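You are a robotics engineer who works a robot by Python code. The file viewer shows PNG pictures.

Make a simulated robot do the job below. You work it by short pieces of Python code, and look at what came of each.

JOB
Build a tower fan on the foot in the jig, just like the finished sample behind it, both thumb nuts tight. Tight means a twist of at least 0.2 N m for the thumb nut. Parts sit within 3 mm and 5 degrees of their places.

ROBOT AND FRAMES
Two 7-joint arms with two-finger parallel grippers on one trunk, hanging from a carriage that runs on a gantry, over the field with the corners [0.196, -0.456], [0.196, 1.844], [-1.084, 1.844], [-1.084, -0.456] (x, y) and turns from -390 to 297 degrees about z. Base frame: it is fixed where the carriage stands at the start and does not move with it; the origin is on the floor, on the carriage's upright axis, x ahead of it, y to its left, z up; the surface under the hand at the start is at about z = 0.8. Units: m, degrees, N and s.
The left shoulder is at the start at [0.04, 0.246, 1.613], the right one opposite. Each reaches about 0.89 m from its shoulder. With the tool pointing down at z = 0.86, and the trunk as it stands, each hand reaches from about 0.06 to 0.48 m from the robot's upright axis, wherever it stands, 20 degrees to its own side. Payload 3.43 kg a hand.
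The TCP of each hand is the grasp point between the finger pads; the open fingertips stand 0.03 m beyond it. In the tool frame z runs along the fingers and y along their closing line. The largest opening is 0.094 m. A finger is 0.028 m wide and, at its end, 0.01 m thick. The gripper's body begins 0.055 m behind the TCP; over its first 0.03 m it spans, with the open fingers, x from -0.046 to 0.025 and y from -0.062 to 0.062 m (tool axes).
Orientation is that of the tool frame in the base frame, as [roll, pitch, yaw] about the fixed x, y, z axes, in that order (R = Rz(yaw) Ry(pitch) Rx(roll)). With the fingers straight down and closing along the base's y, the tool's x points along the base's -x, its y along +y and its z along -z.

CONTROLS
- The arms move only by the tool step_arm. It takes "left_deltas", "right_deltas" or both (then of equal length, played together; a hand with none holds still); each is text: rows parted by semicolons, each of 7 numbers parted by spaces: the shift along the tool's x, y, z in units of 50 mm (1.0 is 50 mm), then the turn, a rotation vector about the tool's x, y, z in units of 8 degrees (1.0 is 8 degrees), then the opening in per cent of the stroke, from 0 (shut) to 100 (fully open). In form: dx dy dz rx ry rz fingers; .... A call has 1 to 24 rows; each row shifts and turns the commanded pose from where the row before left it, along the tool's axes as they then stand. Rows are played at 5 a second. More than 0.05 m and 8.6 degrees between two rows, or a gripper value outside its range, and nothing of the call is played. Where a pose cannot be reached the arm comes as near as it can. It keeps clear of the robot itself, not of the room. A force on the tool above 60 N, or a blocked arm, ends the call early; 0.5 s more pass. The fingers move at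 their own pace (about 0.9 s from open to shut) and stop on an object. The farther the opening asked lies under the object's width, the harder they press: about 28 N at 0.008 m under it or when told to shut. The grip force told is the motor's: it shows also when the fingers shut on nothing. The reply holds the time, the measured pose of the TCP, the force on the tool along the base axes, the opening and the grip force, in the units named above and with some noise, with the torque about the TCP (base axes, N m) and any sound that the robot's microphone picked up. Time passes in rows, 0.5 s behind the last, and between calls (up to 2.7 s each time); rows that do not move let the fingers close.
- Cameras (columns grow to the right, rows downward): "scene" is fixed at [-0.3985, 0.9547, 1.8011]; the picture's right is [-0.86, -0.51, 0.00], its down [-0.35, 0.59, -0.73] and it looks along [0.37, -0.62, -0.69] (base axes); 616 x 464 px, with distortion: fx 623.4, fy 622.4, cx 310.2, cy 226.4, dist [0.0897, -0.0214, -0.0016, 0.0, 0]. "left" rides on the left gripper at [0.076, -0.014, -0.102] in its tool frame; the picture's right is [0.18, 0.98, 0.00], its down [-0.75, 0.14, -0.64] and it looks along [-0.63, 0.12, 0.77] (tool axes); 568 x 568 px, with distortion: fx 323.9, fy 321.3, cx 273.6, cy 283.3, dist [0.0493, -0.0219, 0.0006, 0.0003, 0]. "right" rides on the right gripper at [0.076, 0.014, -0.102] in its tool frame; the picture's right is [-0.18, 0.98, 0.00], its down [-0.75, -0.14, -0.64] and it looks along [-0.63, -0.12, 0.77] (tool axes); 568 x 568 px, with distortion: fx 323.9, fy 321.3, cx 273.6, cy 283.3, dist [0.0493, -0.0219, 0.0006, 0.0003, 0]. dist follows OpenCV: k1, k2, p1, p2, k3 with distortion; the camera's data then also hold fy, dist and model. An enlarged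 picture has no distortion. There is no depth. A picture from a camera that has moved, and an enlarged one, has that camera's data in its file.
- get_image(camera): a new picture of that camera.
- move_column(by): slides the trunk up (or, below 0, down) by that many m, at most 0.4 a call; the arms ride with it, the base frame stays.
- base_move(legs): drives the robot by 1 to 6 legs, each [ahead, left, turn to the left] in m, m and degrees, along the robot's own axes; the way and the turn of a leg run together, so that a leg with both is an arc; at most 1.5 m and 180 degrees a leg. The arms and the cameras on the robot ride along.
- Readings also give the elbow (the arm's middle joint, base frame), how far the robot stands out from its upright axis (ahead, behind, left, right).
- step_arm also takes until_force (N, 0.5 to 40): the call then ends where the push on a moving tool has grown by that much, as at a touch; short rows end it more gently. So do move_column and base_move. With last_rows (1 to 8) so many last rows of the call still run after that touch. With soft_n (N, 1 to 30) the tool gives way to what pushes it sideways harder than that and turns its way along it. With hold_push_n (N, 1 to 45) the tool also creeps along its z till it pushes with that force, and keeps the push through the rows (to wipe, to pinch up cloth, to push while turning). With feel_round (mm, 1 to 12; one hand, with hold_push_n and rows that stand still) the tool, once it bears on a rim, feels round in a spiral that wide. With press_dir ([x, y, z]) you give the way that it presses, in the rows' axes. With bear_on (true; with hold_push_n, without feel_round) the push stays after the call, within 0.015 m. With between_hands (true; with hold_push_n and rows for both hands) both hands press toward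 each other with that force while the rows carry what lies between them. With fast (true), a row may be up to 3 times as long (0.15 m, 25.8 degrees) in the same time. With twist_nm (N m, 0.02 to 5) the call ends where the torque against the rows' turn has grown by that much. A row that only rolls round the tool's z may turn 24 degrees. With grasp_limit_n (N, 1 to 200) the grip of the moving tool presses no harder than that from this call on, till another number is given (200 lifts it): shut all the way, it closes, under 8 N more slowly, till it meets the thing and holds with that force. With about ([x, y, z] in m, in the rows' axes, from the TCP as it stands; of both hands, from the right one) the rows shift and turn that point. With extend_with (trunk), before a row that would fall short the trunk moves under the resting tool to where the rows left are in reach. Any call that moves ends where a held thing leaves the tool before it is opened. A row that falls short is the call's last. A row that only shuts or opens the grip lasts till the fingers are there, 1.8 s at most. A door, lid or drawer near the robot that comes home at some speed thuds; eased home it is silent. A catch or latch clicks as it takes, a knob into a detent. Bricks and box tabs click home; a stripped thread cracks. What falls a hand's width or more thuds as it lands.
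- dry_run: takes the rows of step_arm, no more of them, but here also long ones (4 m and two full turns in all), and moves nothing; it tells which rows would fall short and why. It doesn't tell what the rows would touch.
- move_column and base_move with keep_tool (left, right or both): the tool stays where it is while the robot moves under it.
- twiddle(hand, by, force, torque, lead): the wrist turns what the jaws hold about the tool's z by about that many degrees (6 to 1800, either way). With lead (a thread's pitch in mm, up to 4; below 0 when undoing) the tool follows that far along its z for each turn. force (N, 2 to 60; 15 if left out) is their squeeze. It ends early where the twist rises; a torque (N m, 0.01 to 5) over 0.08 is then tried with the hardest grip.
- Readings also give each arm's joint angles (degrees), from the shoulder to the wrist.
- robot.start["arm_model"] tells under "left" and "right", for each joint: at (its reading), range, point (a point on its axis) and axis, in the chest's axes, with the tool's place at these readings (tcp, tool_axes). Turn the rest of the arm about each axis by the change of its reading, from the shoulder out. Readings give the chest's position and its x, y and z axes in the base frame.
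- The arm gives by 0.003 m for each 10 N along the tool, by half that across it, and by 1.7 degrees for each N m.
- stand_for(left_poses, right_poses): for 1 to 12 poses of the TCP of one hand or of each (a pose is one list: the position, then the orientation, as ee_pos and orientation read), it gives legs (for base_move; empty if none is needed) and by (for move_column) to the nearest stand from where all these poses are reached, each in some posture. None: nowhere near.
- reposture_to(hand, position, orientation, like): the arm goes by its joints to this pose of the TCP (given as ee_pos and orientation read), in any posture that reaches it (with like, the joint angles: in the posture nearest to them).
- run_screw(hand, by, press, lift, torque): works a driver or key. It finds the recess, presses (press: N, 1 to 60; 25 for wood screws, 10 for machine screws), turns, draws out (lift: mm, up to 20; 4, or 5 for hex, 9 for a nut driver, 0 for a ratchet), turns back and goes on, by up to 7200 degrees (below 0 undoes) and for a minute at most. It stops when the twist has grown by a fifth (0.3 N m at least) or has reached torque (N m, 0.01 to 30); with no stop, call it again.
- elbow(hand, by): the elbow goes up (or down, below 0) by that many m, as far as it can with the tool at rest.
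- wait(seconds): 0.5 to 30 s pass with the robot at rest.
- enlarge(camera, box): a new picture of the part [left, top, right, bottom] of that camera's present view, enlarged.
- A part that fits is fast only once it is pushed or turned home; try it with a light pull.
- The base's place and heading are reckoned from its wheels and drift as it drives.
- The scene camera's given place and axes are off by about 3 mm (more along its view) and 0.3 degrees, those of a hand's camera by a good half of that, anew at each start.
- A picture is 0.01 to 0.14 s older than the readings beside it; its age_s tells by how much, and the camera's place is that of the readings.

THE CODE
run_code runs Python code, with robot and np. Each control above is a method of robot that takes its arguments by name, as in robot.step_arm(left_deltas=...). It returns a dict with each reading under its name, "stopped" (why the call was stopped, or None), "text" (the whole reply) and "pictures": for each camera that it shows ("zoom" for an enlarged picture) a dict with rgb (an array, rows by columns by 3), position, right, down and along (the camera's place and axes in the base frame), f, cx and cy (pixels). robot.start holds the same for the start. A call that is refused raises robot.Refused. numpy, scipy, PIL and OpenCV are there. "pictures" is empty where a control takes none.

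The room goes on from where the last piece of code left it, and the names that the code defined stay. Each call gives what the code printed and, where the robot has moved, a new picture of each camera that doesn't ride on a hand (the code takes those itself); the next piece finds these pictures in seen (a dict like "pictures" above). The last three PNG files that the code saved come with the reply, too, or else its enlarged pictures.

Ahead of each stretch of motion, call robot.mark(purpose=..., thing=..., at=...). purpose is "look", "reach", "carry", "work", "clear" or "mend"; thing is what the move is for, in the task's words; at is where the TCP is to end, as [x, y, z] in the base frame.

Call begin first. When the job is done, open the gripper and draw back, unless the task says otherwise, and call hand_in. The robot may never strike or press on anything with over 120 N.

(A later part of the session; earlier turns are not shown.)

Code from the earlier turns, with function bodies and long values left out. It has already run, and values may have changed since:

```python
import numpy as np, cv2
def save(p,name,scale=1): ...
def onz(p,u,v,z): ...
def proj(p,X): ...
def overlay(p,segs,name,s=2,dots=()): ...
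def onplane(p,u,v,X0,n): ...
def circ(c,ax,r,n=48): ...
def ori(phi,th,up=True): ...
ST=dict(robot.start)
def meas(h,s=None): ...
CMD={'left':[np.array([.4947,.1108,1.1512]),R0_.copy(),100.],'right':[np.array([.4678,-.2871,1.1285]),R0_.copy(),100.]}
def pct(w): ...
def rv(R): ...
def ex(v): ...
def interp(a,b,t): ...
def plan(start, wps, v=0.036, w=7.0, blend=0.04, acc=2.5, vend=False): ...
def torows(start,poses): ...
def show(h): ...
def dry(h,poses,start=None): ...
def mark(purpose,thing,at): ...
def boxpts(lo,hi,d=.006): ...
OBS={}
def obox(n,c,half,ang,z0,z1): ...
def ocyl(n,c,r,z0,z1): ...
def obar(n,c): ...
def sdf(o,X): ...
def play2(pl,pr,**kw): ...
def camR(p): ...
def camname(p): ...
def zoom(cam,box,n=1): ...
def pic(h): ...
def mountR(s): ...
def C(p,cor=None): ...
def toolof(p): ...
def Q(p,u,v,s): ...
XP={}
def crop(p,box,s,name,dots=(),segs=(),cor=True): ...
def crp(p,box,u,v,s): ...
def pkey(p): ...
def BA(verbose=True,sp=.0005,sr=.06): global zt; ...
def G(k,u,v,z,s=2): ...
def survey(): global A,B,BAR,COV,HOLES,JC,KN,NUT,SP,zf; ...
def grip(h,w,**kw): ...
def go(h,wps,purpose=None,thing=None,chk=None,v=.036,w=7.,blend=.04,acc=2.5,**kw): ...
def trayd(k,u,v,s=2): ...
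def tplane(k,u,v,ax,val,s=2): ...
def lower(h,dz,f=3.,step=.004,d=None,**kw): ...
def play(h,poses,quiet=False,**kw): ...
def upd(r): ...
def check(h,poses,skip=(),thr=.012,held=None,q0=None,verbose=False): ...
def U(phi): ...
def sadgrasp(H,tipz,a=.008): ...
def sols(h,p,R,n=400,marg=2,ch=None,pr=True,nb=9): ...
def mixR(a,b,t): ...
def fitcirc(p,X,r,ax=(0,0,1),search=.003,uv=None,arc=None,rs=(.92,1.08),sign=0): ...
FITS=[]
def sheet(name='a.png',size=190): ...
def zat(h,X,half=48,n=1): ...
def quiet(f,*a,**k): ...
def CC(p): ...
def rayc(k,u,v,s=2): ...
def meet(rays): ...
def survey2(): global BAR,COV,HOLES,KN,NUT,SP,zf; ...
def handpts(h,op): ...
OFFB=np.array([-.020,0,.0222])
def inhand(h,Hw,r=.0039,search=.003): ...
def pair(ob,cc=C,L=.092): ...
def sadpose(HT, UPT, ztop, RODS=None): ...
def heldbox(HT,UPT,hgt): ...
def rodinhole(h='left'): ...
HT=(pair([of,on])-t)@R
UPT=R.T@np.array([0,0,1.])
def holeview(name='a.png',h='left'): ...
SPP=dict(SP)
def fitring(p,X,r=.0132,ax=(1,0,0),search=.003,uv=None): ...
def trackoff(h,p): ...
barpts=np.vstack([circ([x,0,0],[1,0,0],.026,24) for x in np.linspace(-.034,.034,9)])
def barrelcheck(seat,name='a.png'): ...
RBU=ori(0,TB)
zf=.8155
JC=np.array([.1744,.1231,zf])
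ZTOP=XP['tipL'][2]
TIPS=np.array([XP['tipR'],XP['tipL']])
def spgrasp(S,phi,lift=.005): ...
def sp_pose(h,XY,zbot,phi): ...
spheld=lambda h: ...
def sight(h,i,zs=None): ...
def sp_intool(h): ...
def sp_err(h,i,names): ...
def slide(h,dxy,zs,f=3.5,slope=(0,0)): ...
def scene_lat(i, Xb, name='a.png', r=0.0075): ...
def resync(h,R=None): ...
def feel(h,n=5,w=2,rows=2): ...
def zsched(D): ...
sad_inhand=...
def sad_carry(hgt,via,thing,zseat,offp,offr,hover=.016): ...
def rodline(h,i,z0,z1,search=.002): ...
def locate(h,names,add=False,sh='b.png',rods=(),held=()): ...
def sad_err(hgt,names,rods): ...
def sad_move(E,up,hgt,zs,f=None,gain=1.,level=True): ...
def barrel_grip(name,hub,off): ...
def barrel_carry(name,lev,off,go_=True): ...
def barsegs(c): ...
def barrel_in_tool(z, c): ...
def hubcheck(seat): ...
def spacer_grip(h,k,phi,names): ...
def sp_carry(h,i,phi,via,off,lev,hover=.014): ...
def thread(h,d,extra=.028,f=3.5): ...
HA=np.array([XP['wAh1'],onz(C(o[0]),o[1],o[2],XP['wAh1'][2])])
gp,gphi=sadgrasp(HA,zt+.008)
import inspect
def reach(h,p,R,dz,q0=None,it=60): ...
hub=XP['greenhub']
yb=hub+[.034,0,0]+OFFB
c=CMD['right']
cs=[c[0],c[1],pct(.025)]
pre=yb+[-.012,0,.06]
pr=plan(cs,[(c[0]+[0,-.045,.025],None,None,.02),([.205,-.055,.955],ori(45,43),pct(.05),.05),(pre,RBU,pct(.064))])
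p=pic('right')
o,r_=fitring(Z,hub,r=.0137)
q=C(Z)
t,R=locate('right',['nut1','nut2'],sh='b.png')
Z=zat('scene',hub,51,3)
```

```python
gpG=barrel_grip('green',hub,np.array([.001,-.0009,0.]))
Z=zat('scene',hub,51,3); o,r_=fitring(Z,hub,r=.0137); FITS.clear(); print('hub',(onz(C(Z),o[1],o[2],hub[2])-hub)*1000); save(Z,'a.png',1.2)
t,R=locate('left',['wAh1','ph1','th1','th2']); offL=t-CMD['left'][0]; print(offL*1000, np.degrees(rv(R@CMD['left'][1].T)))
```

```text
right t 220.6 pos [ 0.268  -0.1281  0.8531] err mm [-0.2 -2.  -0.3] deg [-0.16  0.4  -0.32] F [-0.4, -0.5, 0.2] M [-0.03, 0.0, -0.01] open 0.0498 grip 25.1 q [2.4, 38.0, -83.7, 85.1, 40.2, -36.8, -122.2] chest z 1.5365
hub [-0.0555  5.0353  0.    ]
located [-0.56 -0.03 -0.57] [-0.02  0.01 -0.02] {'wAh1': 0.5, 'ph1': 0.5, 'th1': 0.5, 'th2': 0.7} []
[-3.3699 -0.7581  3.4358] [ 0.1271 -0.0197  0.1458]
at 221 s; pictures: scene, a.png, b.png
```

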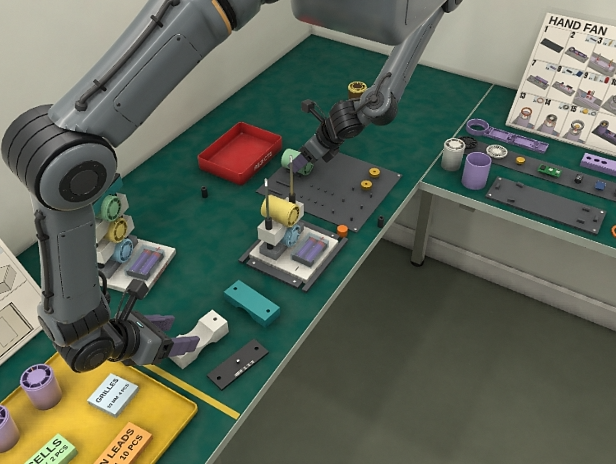

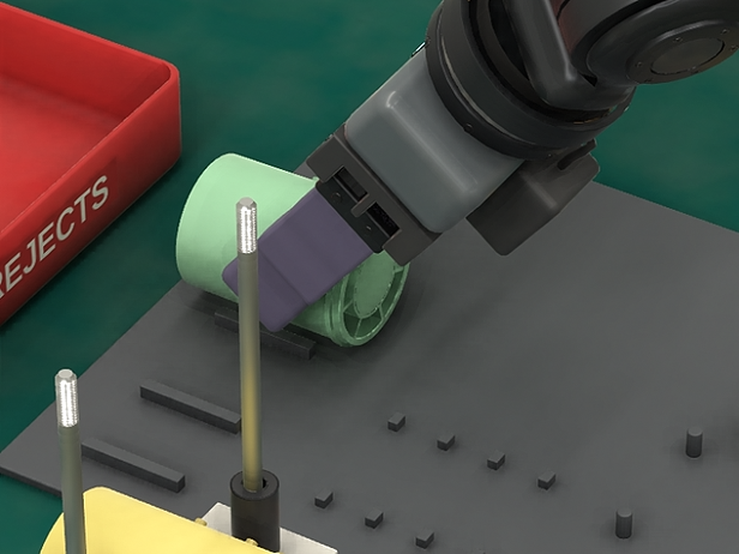

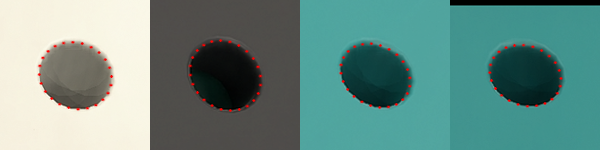

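```python
print(gp, (gp[2]-.03*np.cos(np.radians(50))-.014*np.sin(np.radians(50))-.8004)*1000)
go('left',[(gp-offL+[0,0,.02],None,None,.01),(gp-offL,None,pct(.056))],'reach','white saddle',v=.02,acc=2)
grip('left',.034); OBS.pop('whiteA',None)
p=sad_inhand('left',HA); sheet('b.png',150); save(p,'a.png')
```

```text
[0.1754 0.4854 0.8384] 7.965074073771672
left t 222.2 pos [0.1763 0.4865 0.8378] err mm [-2.5  0.4  2.9] deg [0.04 0.19 0.05] F [-0.2, -0.4, -0.2] M [-0.01, -0.01, 0.02] open 0.0557 grip 0.1 q [27.2, 47.8, -119.2, 43.9, 6.7, 58.5, -165.4] chest z 1.5366
left t 223.2 pos [0.1763 0.4866 0.8378] err mm [-2.5  0.5  2.9] deg [0.04 0.19 0.05] F [-0.9, -0.1, 0.2] M [0.02, 0.01, 0.0] open 0.0436 grip 27.1 q [27.2, 47.8, -119.2, 43.9, 6.7, 58.6, -165.4] chest z 1.5366
holes [np.float64(7.58), np.float64(7.78)] [[0.77, -1.32, -1.86], [0.8, -1.24, -1.86]] in tool [[62.28, 0.52, 79.93], [3.19, 0.19, 9.43]]
at 223 s; pictures: scene, b.png, a.png
```

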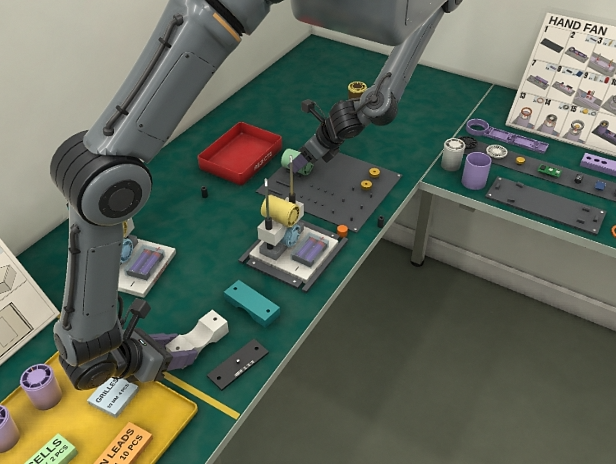

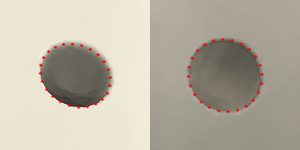

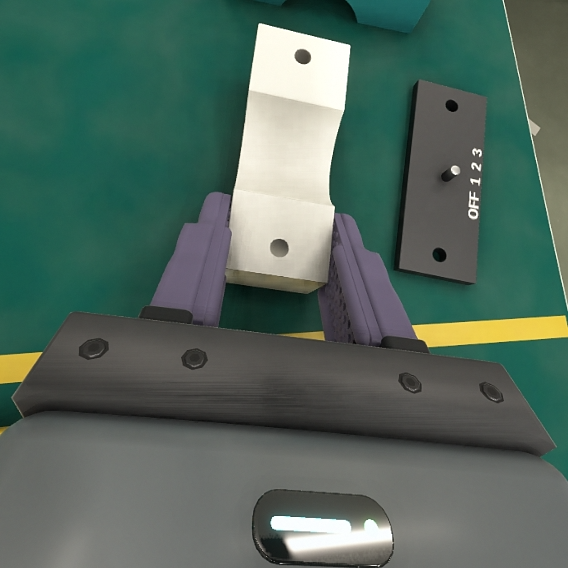

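```python
tp,tR=sadpose(HT,UPT,ZTOP+.034+.016); c=CMD['left']; via=np.array([0,.12,.02])
pl=plan(c,[(c[0]+[0,0,.07],None,None,.04),(tp+via,tR,None,.05),(tp+[0,.002,.03],tR,None,.012),(tp,tR,None)])
check('left',pl,held=heldbox(HT,UPT,.034),thr=.025); print(dry('left',pl)); print(tp)
```

```text
check left 16 rows; ik err 0.0 margin 3 j 7 dq 12 q end [  56.   62. -127.  129.   -1.   -8. -152.] ; near: held-table 4@0, tip-table 12@0, held-rodR 17@15, held-rodL 17@15
every row is in reach
[0.1742 0.1786 1.0802]
at 223 s; pictures: scene
```

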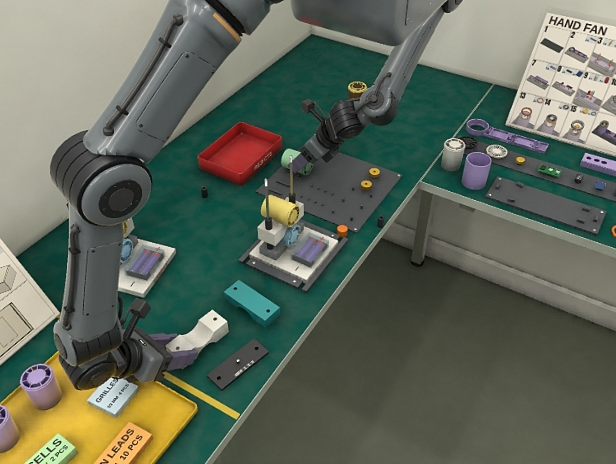

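```python
tpc=tp-np.array([-.0007,-.001,0])
pl=plan(c,[(c[0]+[0,0,.07],None,None,.04),(tpc+via,tR,None,.05),(tpc+[0,.002,.04],tR,None,.012),(tpc+[0,0,.02],tR,None)])
pl=pl[:-1]+[(tpc+[0,0,z],tR,c[2]) for z in(.018,.011,.005,.0015,0)]
mark('carry','white saddle',sadpose(HT,UPT,zf+.14)[0]); play('left',pl)
p=pic('left'); overlay(C(p),[],'a.png',1.5,dots=[XP[k] for k in('nut1','nut2','S6','S1','tipR','tipL')])
print({k:proj(C(p),XP[k])[0].round() for k in XP})
```

```text
left t 227.7 pos [0.1743 0.1803 1.0812] err mm [-0.6  0.7  1. ] deg [0.23 0.16 0.03] F [0.1, -0.4, -0.1] M [0.01, -0.03, -0.05] open 0.0436 grip 28.3 q [51.9, 63.9, -121.9, 128.6, -3.7, -7.8, -153.1] chest z 1.5381
{'plus': array([ 15., 387.]), 'rodtop': array([ -8., 364.]), 'platetop': array([-249.,  422.]), 'tealtop': array([-255.,  425.]), 'tealbot': array([-244.,  426.]), 'w2top': array([-207.,  420.]), 'w2bot': array([-156.,  412.]), 'w1top': array([-121.,  405.]), 'w1bot': array([-83., 398.]), 'gtop': array([-58., 393.]), 'gbot': array([-42., 390.]), 'covtop': array([-29., 411.]), 'wBc': array([148., 310.]), 'gc': array([160., 356.]), 'gh': array([174., 373.]), 'S2': array([105., 196.]), 'S1': array([ 23., 189.]), 'b1n': array([116., 289.]), 'b2n': array([112., -10.]), 'lug1': array([195., -24.]), 'lug2': array([209., -20.]), 'm1': array([302., 325.]), 'm2': array([303., 314.]), 'h1t': array([325., 307.]), 'h2t': array([288., 302.]), 'h1b': array([322., 307.]), 'h2b': array([286., 302.]), 'div': array([307., 292.]), 'rodLb': array([243., 305.]), 'scr1': array([223., 333.]), 'wBh1': array([185., 224.]), 'wBc2': array([206., 218.]), 'wBc3': array([167., 211.]), 'h3t': array([331., 250.]), 'bn4': array([303., 296.]), 'gh2': array([137., 460.]), 'th1': array([306., 439.]), 'th2': array([227., 418.]), 'wAh1':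 array([232., 517.]), 'ph1': array([316., 508.]), 'wBh2': array([170., 302.]), 'scr2': array([308., 344.]), 'jplus': array([311., 236.]), 'h4t': array([294., 245.]), 'rodRb': array([253., 233.]), 'cv1': array([258.,  44.]), 'cv2': array([295.,  60.]), 'cv3': array([276., 108.]), 'cv4': array([238.,  92.]), 'nut1': array([326.,  82.]), 'S5': array([326., 151.]), 'bluehub': array([222.,  10.]), 'scr3': array([346., 190.]), 'k1': array([297., 232.]), 'k3': array([336., 307.]), 'k4': array([290., 300.]), 'tipR': array([283., 126.]), 'tipL': array([264., 270.]), 'hf8': array([171., 115.]), 'S3': array([180., 164.]), 'S6': array([385., 158.]), 'nut2': array([326.,  46.]), 'scr4': array([321., 219.]), 'greenhub': array([212.,  66.]), 'S4': array([247., 165.])}
at 228 s; pictures: scene, a.png
```

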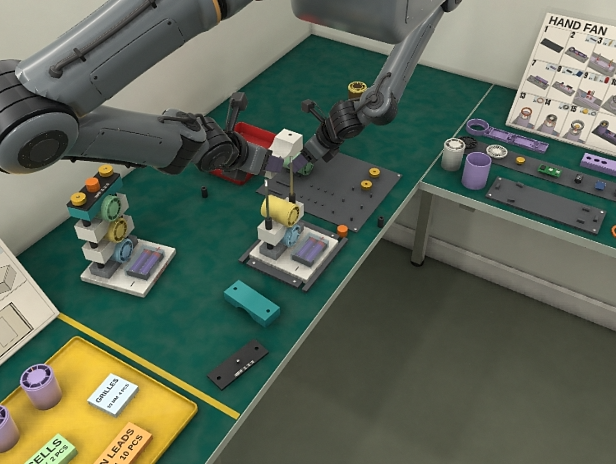

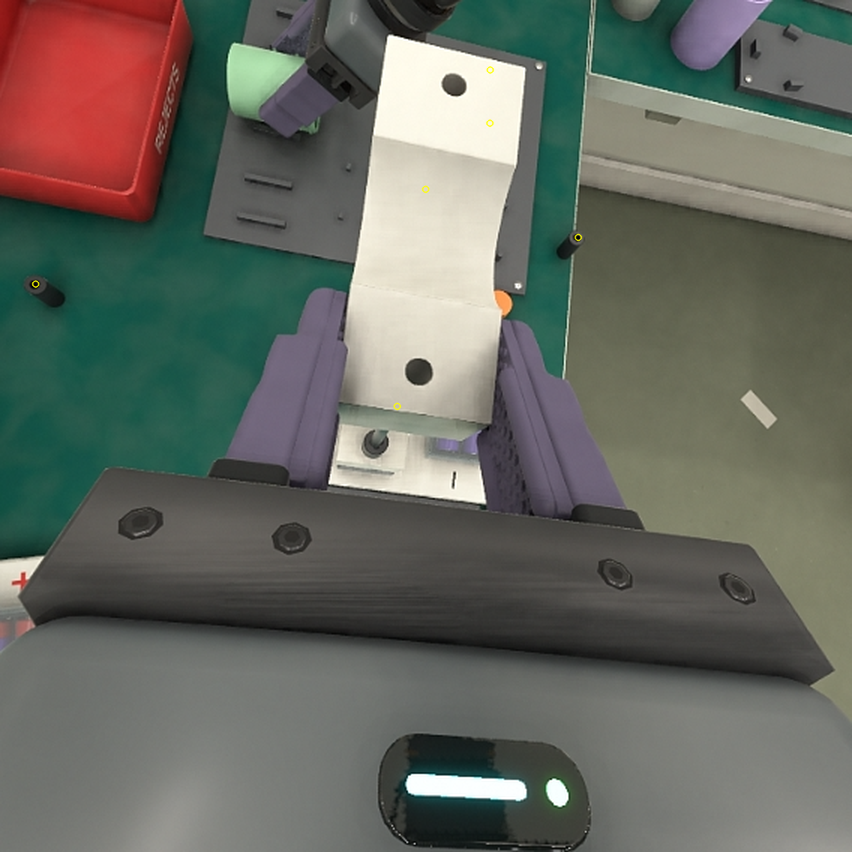

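```python
print([ (z,proj(C(p),np.r_[TIPS[1][:2],z])[0].round()) for z in(.925,.94,.955,.97)])
E,up=sad_err(.034,['S1','S6'],[(1,.93,.955)])
```

```text
[(0.925, array([251., 293.])), (0.94, array([252., 291.])), (0.955, array([254., 289.])), (0.97, array([255., 286.]))]
located [0.47 0.29 0.43] [-0.09  0.08 -0.02] {'S1': 0.5, 'S6': 0.3} [ 0.2  0.2 -0.3  0.6]
hole bottoms to tips [[-0.09, -0.8, -16.95], [0.07, -0.72, -17.1]] tilt [ 0.18 -0.08] track [-0.66 -0.29  1.11] [0.08 0.18 0.1 ]
at 228 s; pictures: b.png
```

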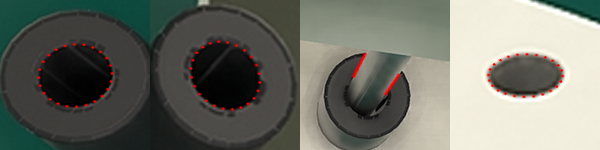

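```python
sad_move(E,up,.034,[.003,.008,.012,.014])
E,up=sad_err(.034,['S1','S6'],[(1,.93,.955)])
```

```text
left t 228.7 pos [0.1748 0.1788 1.0683] err mm [-0.1 -0.1  2.1] deg [0.31 0.34 0.13] F [0.3, 0.9, -0.9] M [0.04, -0.01, 0.0] open 0.0436 grip 27.5 q [50.4, 62.1, -121.8, 126.1, -2.4, -7.1, -153.7] chest z 1.5381
went [ -0.   -0.7 -14.1]
located [ 0.63  0.61 -0.59] [0.01 0.07 0.05] {'S1': 0.7, 'S6': 0.4} [ 0.2  0.  -0.4  0.4]
hole bottoms to tips [[-0.18, 0.57, -3.11], [-0.05, 0.66, -3.2]] tilt [ 0.19 -0.04] track [-0.5  -0.93  1.28] [0.13 0.37 0.17]
at 229 s; pictures: scene, b.png
```

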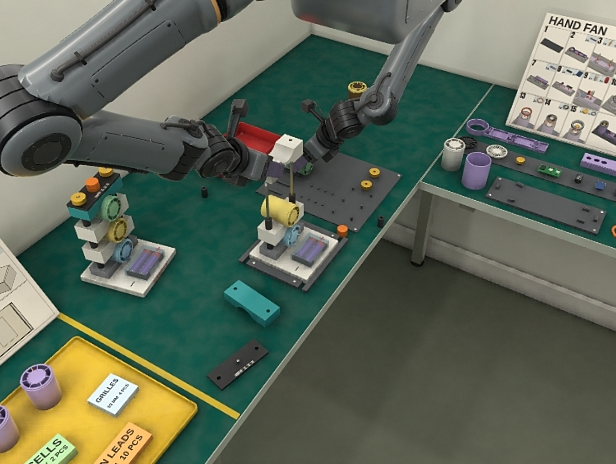

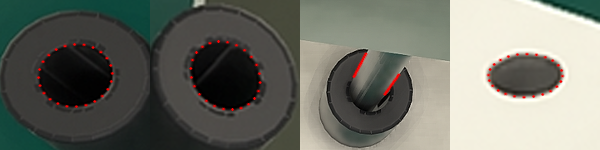

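```python
r=sad_move(E,up,.034,[.001,.003,.005,.008,.011],f=2.5,gain=.9,level=False); print(r['stopped'])
E,up=sad_err(.034,['S1','S6'],[(1,.93,.955)])
```

```text
left t 230.2 pos [0.1734 0.18   1.0573] err mm [-1.5  0.5  2.1] deg [0.31 0.34 0.2 ] F [0.2, -0.1, -0.9] M [0.05, 0.01, -0.01] open 0.0436 grip 27.2 q [49.4, 61.3, -121.8, 124.2, -1.6, -6.3, -154.2] chest z 1.5381
went [ -0.    0.6 -11. ]
None
located [-0.5  -1.64 -0.45] [-0.09 -0.   -0.03] {'S1': 0.3, 'S6': 0.2} [-0.   0.2  0.2 -0.1]
hole bottoms to tips [[-0.14, -0.68, 7.73], [-0.01, -0.6, 7.58]] tilt [ 0.23 -0.08] track [-0.48 -0.26  1.51] [0.16 0.41 0.25]
at 230 s; pictures: scene, b.png
```

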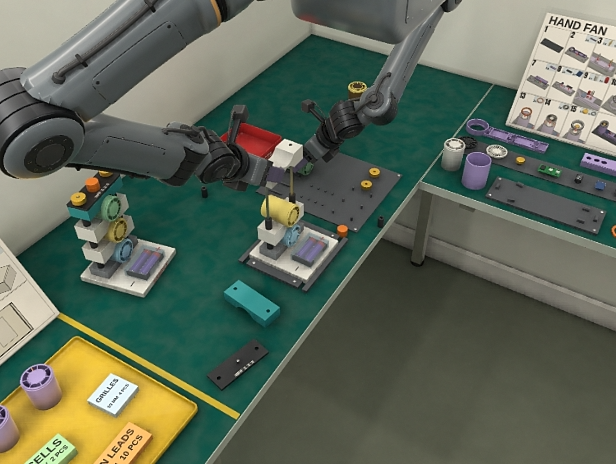

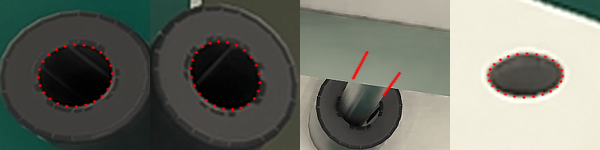

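```python
r=sad_move(E,up,.034,[.002,.0045,.007,.009,.011,.014,.018],f=2.5,gain=.45,level=False); print(r['stopped'])
E,up=sad_err(.034,['S1','S6'],[])
```

```text
left t 232.1 pos [0.1736 0.1793 1.0389] err mm [-1.3  0.1  1.7] deg [0.31 0.27 0.31] F [0.0, 0.2, -0.8] M [0.03, -0.04, 0.06] open 0.0436 grip 27.3 q [47.5, 59.3, -121.7, 120.8, -0.1, -5.1, -154.9] chest z 1.5381
went [  0.   -0.3 -18. ]
None
located [-1.27 -0.42 -0.58] [-0.04  0.04  0.  ] {'S6': 0.3} [ 0.2  0.3 -0.1]
hole bottoms to tips [[0.48, -0.43, 26.28], [0.63, -0.34, 26.11]] tilt [ 0.22 -0.09] track [-1.13 -0.23  0.98] [0.17 0.4  0.3 ]
at 234 s; pictures: scene, b.png
```

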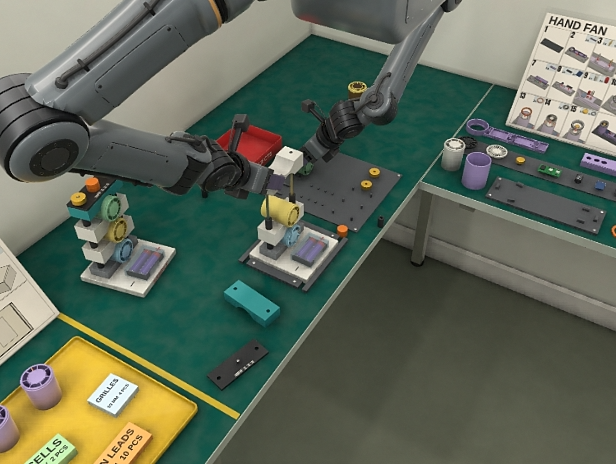

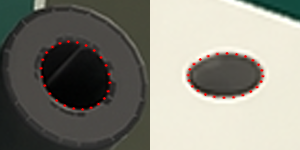

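```python
Z=zat('scene',JC+[0,0,.08],51,3); save(Z,'a.png',1.5)
Z=zoom('scene',[60,160,190,258],3); save(Z,'b.png',1.5)
```

```text
at 234 s; pictures: a.png, b.png
```

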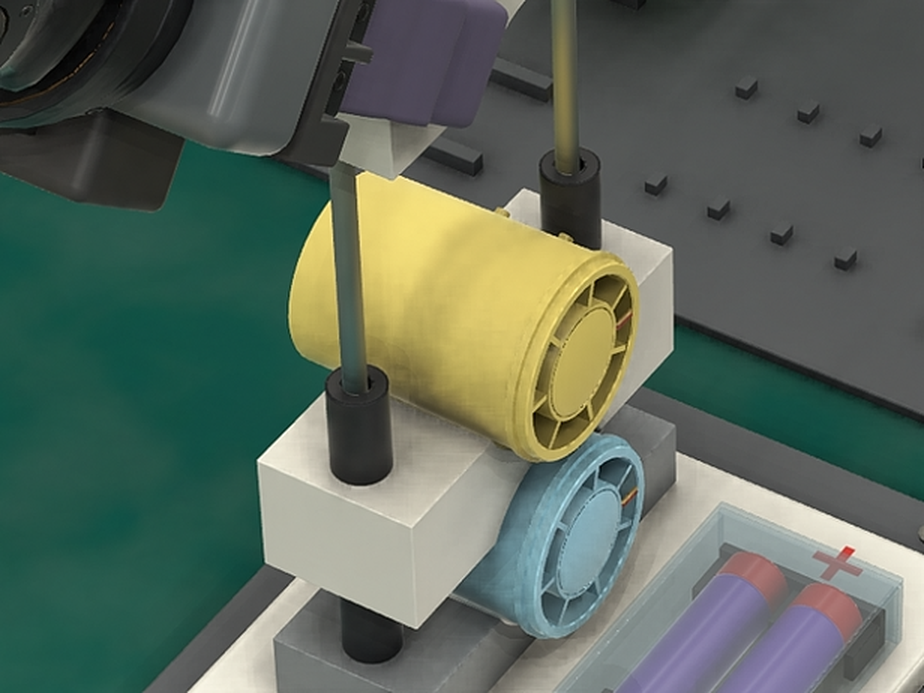

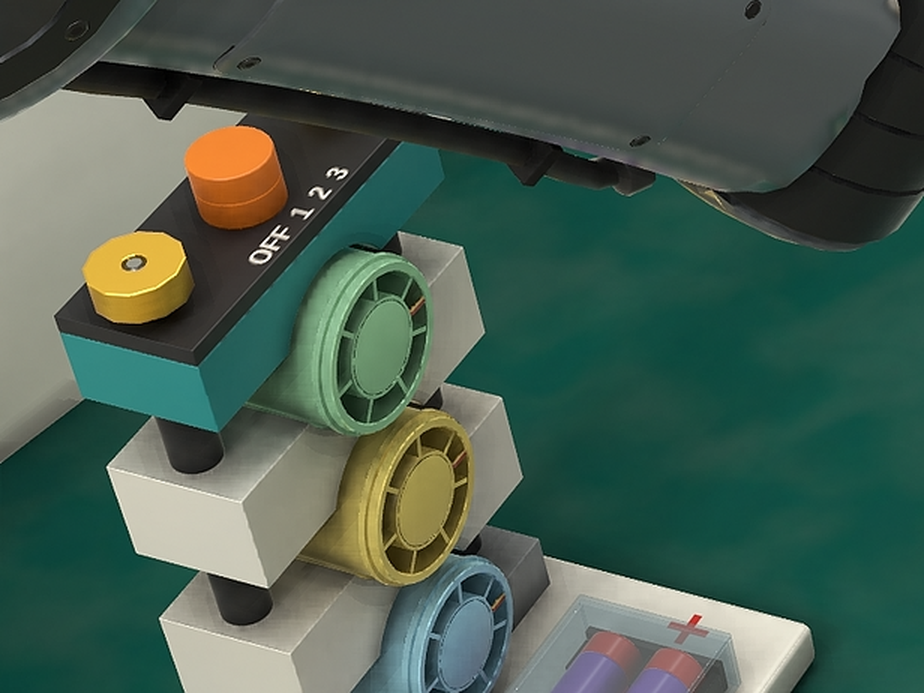

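```python
r=sad_move(E,up,.034,zsched(.1051-E[:,2].mean()),f=6,gain=.5,level=False); print(r['stopped'])
Z=zat('scene',JC+[0,0,.11],51,3); 
Xh=np.r_[TIPS[0][:2],zf+.14]
overlay(C(Z),[circ(Xh,[0,0,1],.0039),np.array([JC+[-.022,y,z] for y,z in((-.058,.106),(-.058,.14),(.058,.14),(.058,.106),(-.058,.106))])],'a.png',1.5)
```

```text
>> stopped in row 11 (left hand): the force on the tool changed by as much as was asked; the commanded pose now lies on the row's line, as far along as the tool got
left t 238.9 pos [0.1741 0.1809 0.9592] err mm [-1.1  1.9  0. ] deg [0.01 0.27 0.46] F [0.7, 0.7, 0.9] M [0.02, -0.01, 0.02] open 0.0436 grip 27.6 q [41.6, 50.6, -122.4, 105.4, 5.8, 1.4, -155.1] chest z 1.5351
went [  0.3  -0.2 -78. ]
stopped in row 11 (left hand): the force on the tool changed by as much as was asked; the commanded pose now lies on the row's line, as far along as the tool got
at 239 s; pictures: scene, a.png
```

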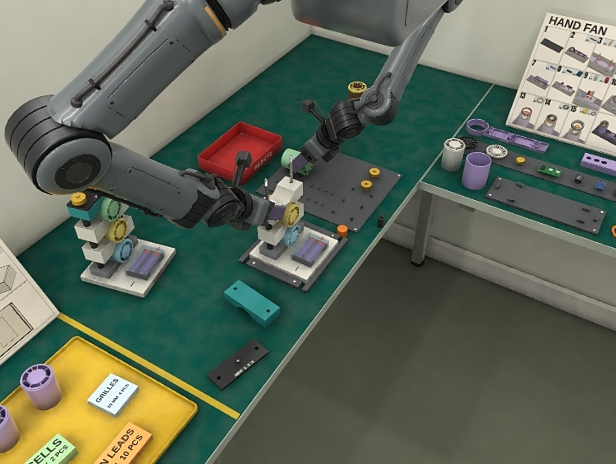

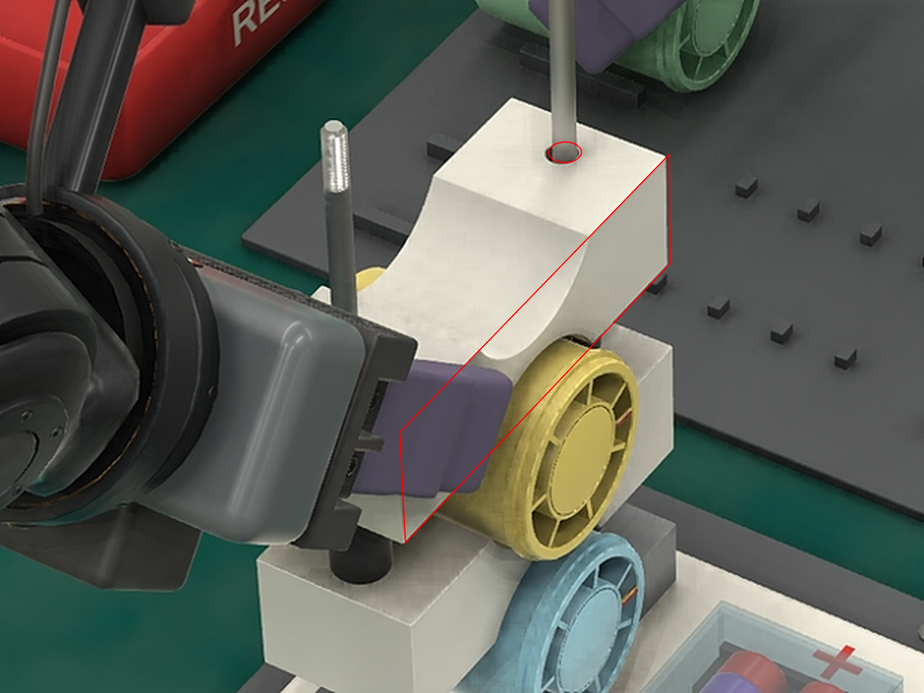

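```python
obox_src=inspect.getsource(obox); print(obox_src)
OBS['T2']=('b',JC+[0,0,.123],np.array([.022,.058,.017]),np.eye(3))
c=CMD['left']; cs=[c[0],c[1],pct(.054)]
phS=-60
g1,R1=spgrasp(SPP['S1'],phS)
pl=plan(cs,[(c[0]+[0,.045,.025],None,None,.025),([.29,.20,.97],ori(-75,50),pct(.04),.06),(g1+[0,0,.045],R1,pct(.03))])
check('left',pl+plan(pl[-1],[(g1,None,None)]),thr=.02); print(dry('left',pl+plan(pl[-1],[(g1,None,None)]))); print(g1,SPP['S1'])
```

```text
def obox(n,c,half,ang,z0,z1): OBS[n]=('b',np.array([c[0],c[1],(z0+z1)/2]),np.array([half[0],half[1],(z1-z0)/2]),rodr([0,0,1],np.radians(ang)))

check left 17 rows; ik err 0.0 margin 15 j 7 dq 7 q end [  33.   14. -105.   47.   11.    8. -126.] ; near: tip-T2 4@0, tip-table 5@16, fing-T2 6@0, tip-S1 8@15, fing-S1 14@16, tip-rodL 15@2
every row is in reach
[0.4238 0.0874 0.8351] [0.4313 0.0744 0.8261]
at 239 s; pictures: scene
```

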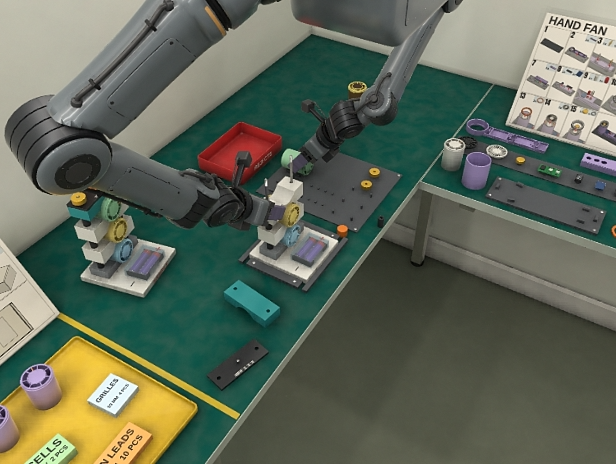

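```python
mark('clear','white saddle',c[0]+[0,.045,.025]); grip('left',.054,quiet=True)
mark('reach','spacer',g1); play('left',pl)
p=pic('left'); overlay(C(p),[circ(SPP['S1'],[0,0,1],.0075)],'a.png',1.5)
```

```text
left t 243.4 pos [0.4235 0.0913 0.8782] err mm [-0.3  3.9 -1.9] deg [ 0.15 -0.06  0.25] F [0.1, 0.1, -0.9] M [0.01, -0.01, 0.01] open 0.0306 grip 0.1 q [37.0, 21.9, -104.7, 63.2, 8.7, -0.1, -127.4] chest z 1.5356
at 243 s; pictures: scene, a.png
```

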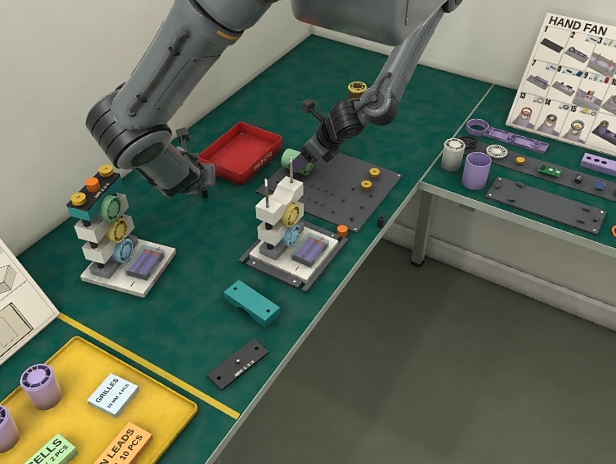

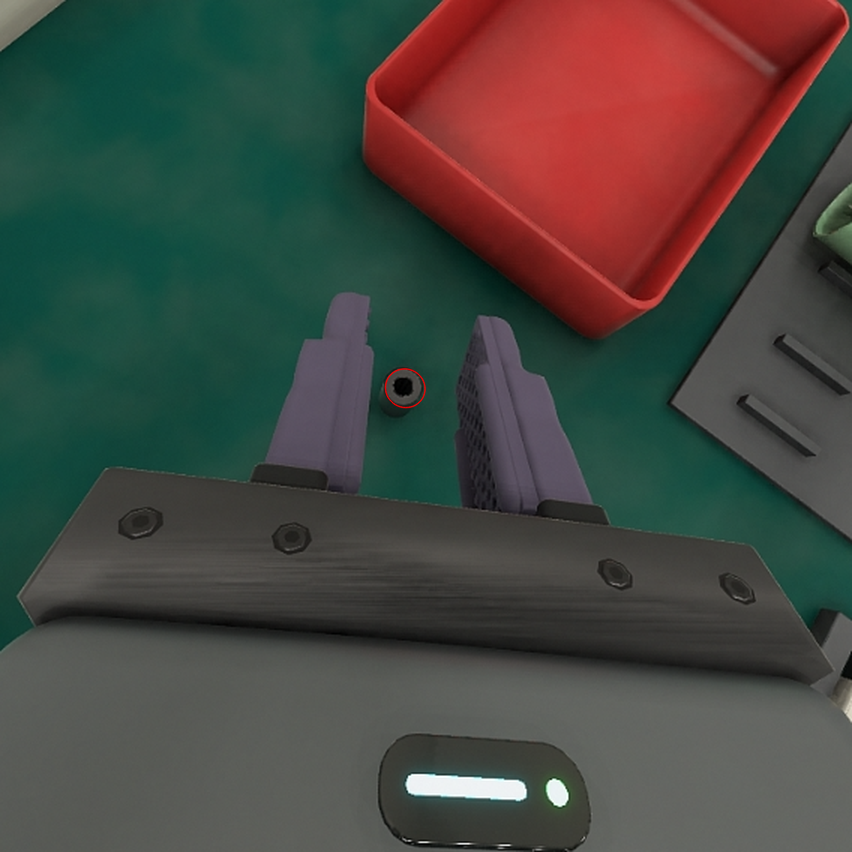

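```python
pc=spacer_grip('left','S1',phS,['S1']); sheet('b.png',150); save(pc,'a.png')
```

```text
located [-0.66  0.01 -0.03] [ 0.    0.02 -0.01] {'S1': 0.1} []
track [-0.3176  2.1765 -2.6141]
left t 245.6 pos [0.424  0.0874 0.8377] err mm [-0.2  2.2 -0. ] deg [ 0.15 -0.06  0.15] F [-0.1, 0.7, 0.6] M [0.02, 0.03, 0.0] open 0.014 grip 24.9 q [33.1, 14.4, -104.4, 47.5, 10.3, 7.5, -127.1] chest z 1.5356
in hand [ 1.6386  0.1869 17.411 ] bore 7.167549636348835 moved [0.0134 0.8421 0.    ]
at 246 s; pictures: scene, b.png, a.png
```

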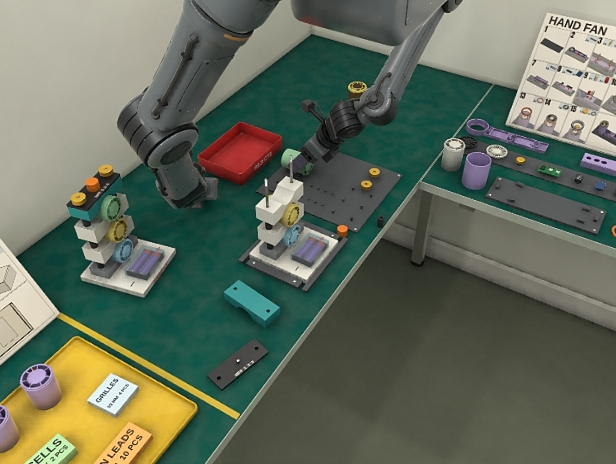

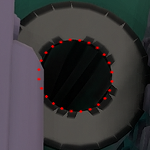

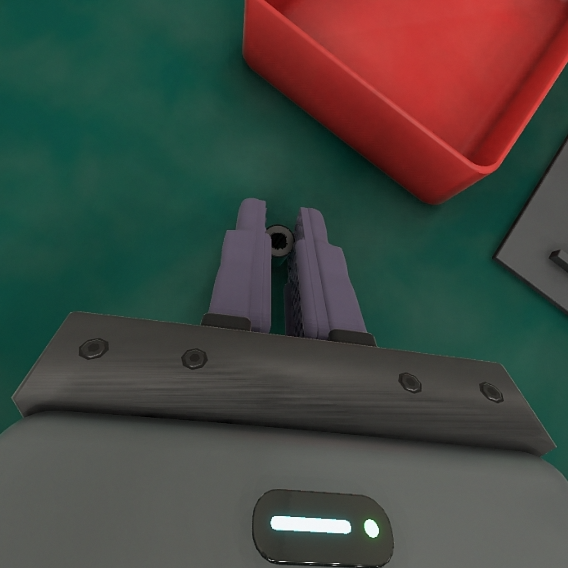

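```python
z0=ST['chest position'][2]; pl0=meas('left')[0].copy(); pr0=meas('right')[0].copy()
mark('carry','green fan barrel',CMD['right'][0]+[0,0,.085])
r=robot.move_column(by=.085); upd(r); dz=ST['chest position'][2]-z0; print(dz, r['stopped'], meas('left')[0]-pl0, meas('right')[0]-pr0, ST['trunk travel left (down, up)'])
for h in CMD: CMD[h][0]=CMD[h][0]+[0,0,dz]; show(h)
seat=JC+[0,0,.153]; offG=np.array([.001,-.0018,.0005]); pp=seat+OFFB+[0,-.001,0]-offG; c=CMD['right']
pr=plan(c,[([.20,-.10,pp[2]],None,None,.06),([.095,-.02,pp[2]+.035],None,None,.06),([.10,pp[1],pp[2]+.035],None,None,.035),(pp+[-.02,0,.032],None,None,.015),(pp+[0,0,.016],None,None)])
check('right',pr+plan(pr[-1],[(pp,None,None)]),held=(barpts-OFFB)@RBU,thr=.015); print(dry('right',pr+plan(pr[-1],[(pp,None,None)])))
```

```text
0.08399999999999985 None [-0.0005  0.0019  0.0827] [0.0005 0.0002 0.0849] [-0.773, 0.008]
left t 247.2 pos [0.4235 0.0893 0.9204] err mm [-0.7  4.1 -1.3] deg [ 0.15 -0.06  0.25] F [0.2, -0.9, -0.1] M [0.02, 0.0, 0.02] open 0.014 grip 24.4 q [33.4, 14.3, -105.3, 47.5, 10.8, 7.3, -126.3] chest z 1.6196
right t 247.2 pos [ 0.2686 -0.1279  0.938 ] err mm [ 0.4 -1.8  0.6] deg [ 0.   0.5 -0.3] F [-0.2, 0.0, -0.7] M [0.01, -0.03, 0.05] open 0.0498 grip 25.1 q [2.6, 38.1, -83.9, 85.5, 40.3, -37.0, -122.2] chest z 1.6196
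check right 17 rows; ik err 0.0 margin 1 j 5 dq 7 q end [ -10.    3.  -89.   73.   72.  -39. -154.] ; near: held-T2 -13@16, tip-T2 2@16, held-B1 7@16, fing-rodL 8@13, fing-rodR 10@13, tip-rodL 11@13, tip-rodR 13@13
every row is in reach
at 247 s; pictures: scene
```

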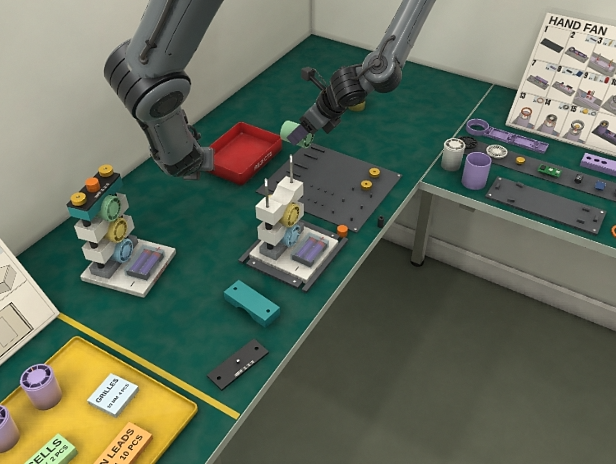

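```python
mark('carry','green fan barrel',pp); play('right',pr)
t,R=locate('right',['tipL','tipR'],sh='b.png'); print('track',(t-CMD['right'][0])*1000,np.degrees(rv(R@CMD['right'][1].T)))
p=pic('right'); cb=t-OFFB+[0,.001,0]; print('barrel centre - seat',(cb-seat)*1000)
overlay(C(p),barsegs(meas('right')[0]-OFFB+[0,.001,0]),'a.png',1.5)
```

```text
right t 250.5 pos [0.1574 0.123  1.0074] err mm [ 4.  -0.9  1.2] deg [-0.16  0.5  -0.32] F [0.7, 0.1, -0.6] M [-0.01, 0.0, -0.03] open 0.0498 grip 24.8 q [-16.7, 2.3, -79.1, 78.7, 70.4, -32.6, -164.0] chest z 1.6195
located [ 0.25 -0.1  -0.15] [ 0.   -0.   -0.03] {'tipL': 0.3, 'tipR': 0.3} []
track [ 3.7397 -2.0052  0.6319] [-0.2201  0.5683 -0.3494]
barrel centre - seat [ 2.7397 -0.2052 16.1319]
at 250 s; pictures: scene, b.png, a.png
```

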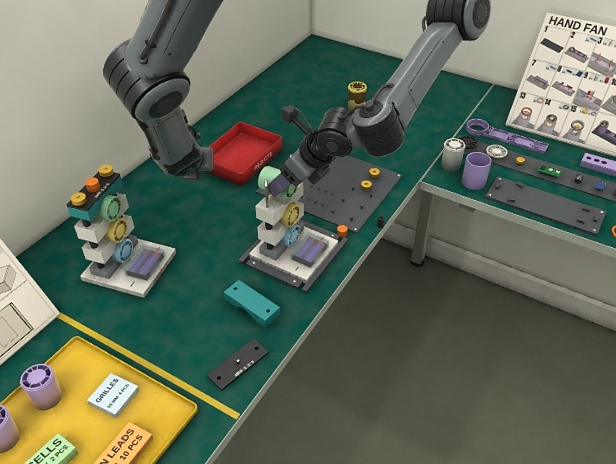

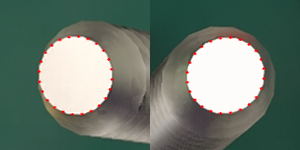

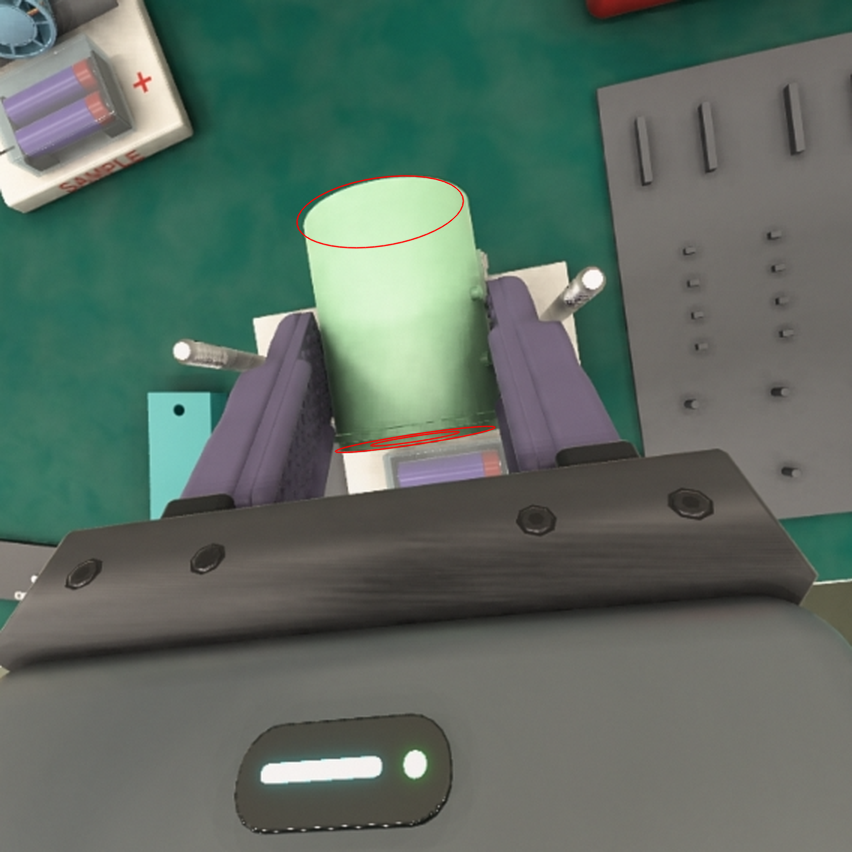

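```python
c=CMD['right']; p0=c[0].copy(); dxy=np.array([-.0028,.0012])
r=play('right',[(p0+np.r_[dxy*min(1,z/.007),-z],c[1],c[2]) for z in(.003,.007,.011,.014,.016,.018,.020)],until_force=4); print(r['stopped'],(CMD['right'][0]-p0)*1000)
t,R=locate('right',['tipL','tipR'],sh=None); print('barrel centre - seat',(t-OFFB-seat)*1000)
```

```text
>> stopped in row 7 (right hand): the force on the tool changed by as much as was asked; the commanded pose now lies on the row's line, as far along as the tool got
right t 252.6 pos [0.1533 0.1233 0.9877] err mm [ 2.7 -1.8  0. ] deg [-0.16  0.5  -0.42] F [-0.5, 0.2, 1.0] M [0.0, 0.0, -0.01] open 0.0498 grip 24.6 q [-16.6, 1.2, -78.5, 74.1, 67.9, -31.2, -160.3] chest z 1.6195
stopped in row 7 (right hand): the force on the tool changed by as much as was asked; the commanded pose now lies on the row's line, as far along as the tool got [ -2.8   1.2 -18.5]
located [-0.29  0.57 -0.98] [0.   0.01 0.02] {'tipL': 0.2, 'tipR': 0.2} []
barrel centre - seat [-0.0679  0.4155 -1.6659]
at 253 s; pictures: scene, 1121_zoom.png, 1123_zoom.png, 1124_zoom.png
```

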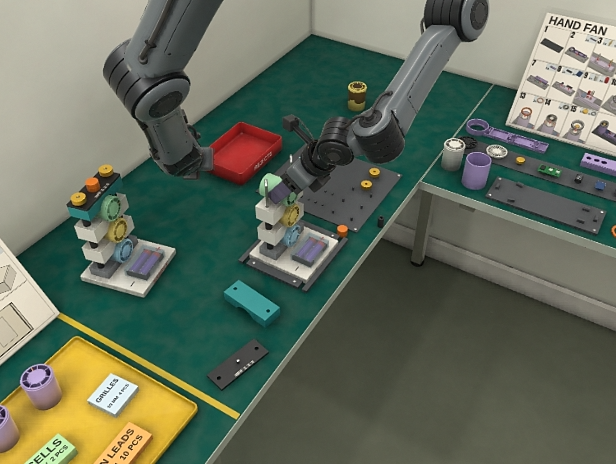

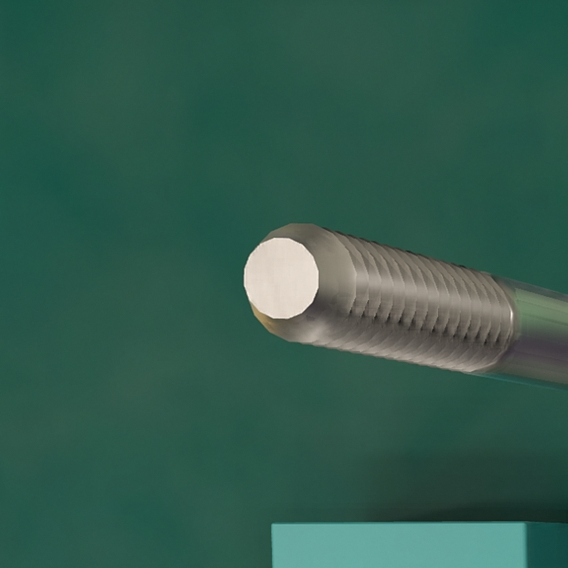

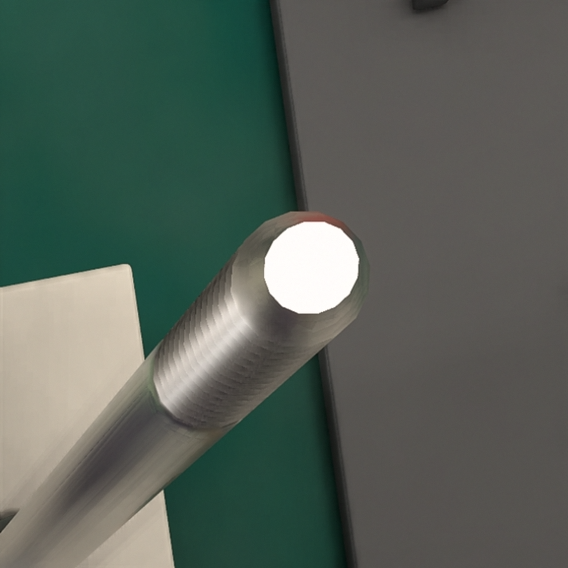

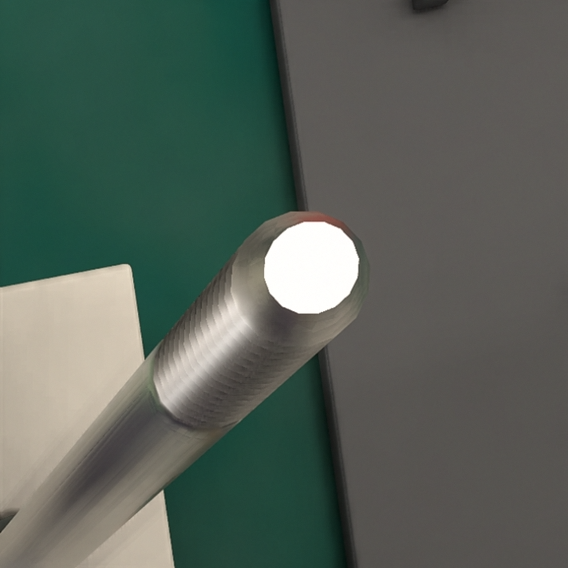

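```python
obar('B2',seat); c=CMD['right']; cs=[c[0],c[1],pct(.056)]
for ph6 in(90,70):
    g6,R6=spgrasp(SPP['S6'],ph6)
    pr=plan(cs,[(c[0]+[-.045,0,.035],None,None,.025),([.075,.03,1.0],ori(20,38),pct(.045),.05),([.03,-.06,.94],ori(ph6-15,47),pct(.03),.05),(g6+[0,0,.045],R6,pct(.03))])
    check('right',pr+plan(pr[-1],[(g6,None,None)]),thr=.02); print(dry('right',pr+plan(pr[-1],[(g6,None,None)])))
```

```text
check right 21 rows; ik err 0.0 margin 4 j 7 dq 9 q end [   2.   28. -106.   47.   17.   29. -166.] ; near: tip-B2 -0@0, tip-rodL 2@0, fing-B2 4@0, tip-T2 4@0, tip-table 5@20, tip-rodR 7@0, tip-mat 7@20, tip-S6 8@19, fing-rodL 13@0, fing-rodR 13@0, fing-S6 14@20
every row is in reach
check right 19 rows; ik err 0.0 margin 6 j 7 dq 9 q end [  -7.   24.  -99.   40.   33.   28. -153.] ; near: tip-B2 -0@0, tip-rodL 2@0, fing-B2 4@0, tip-T2 4@0, tip-table 5@18, tip-rodR 7@0, tip-S6 8@17, tip-mat 8@18, fing-rodL 12@0, fing-rodR 13@0, fing-S6 14@18
every row is in reach
at 253 s; pictures: scene
```

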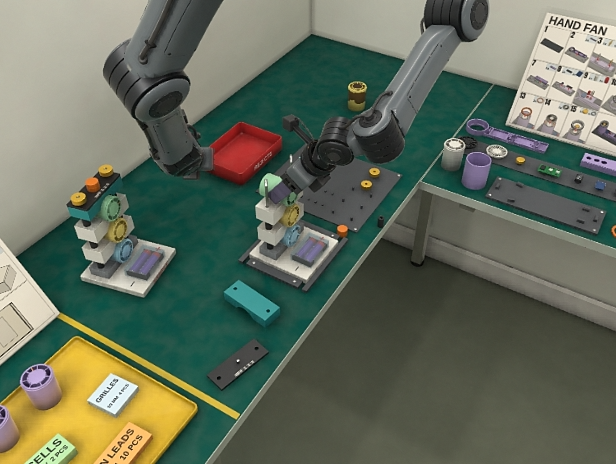

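```python
ph6=80; g6,R6=spgrasp(SPP['S6'],ph6)
pr=plan(cs,[(c[0]+[-.045,0,.035],None,None,.025),([.075,.03,1.0],ori(20,38),pct(.045),.05),([.03,-.06,.94],ori(ph6-15,47),pct(.03),.05),(g6+[0,0,.045],R6,pct(.03))])
mark('clear','green fan barrel',c[0]+[-.045,0,.035]); grip('right',.056,quiet=True)
mark('reach','spacer',g6); play('right',pr)
Z=hubcheck(seat); overlay(C(Z),barsegs(seat),'b.png',1.5)
p=pic('right'); overlay(C(p),[circ(SPP['S6'],[0,0,1],.0075)],'a.png',1.5)
```

```text
right t 257.5 pos [ 0.0126 -0.0705  0.8827] err mm [ 1.3 -2.1  2.9] deg [-0.03  0.4  -0.24] F [0.0, 0.3, -0.9] M [-0.04, -0.05, 0.01] open 0.0309 grip 0.0 q [0.5, 37.5, -104.7, 65.3, 23.3, 19.7, -163.6] chest z 1.6195
hub: at y 0 [-33.8  -0.   -1.6] at z 0 [-34.8   1.6  -0. ] 13.7
at 258 s; pictures: scene, b.png, a.png
```

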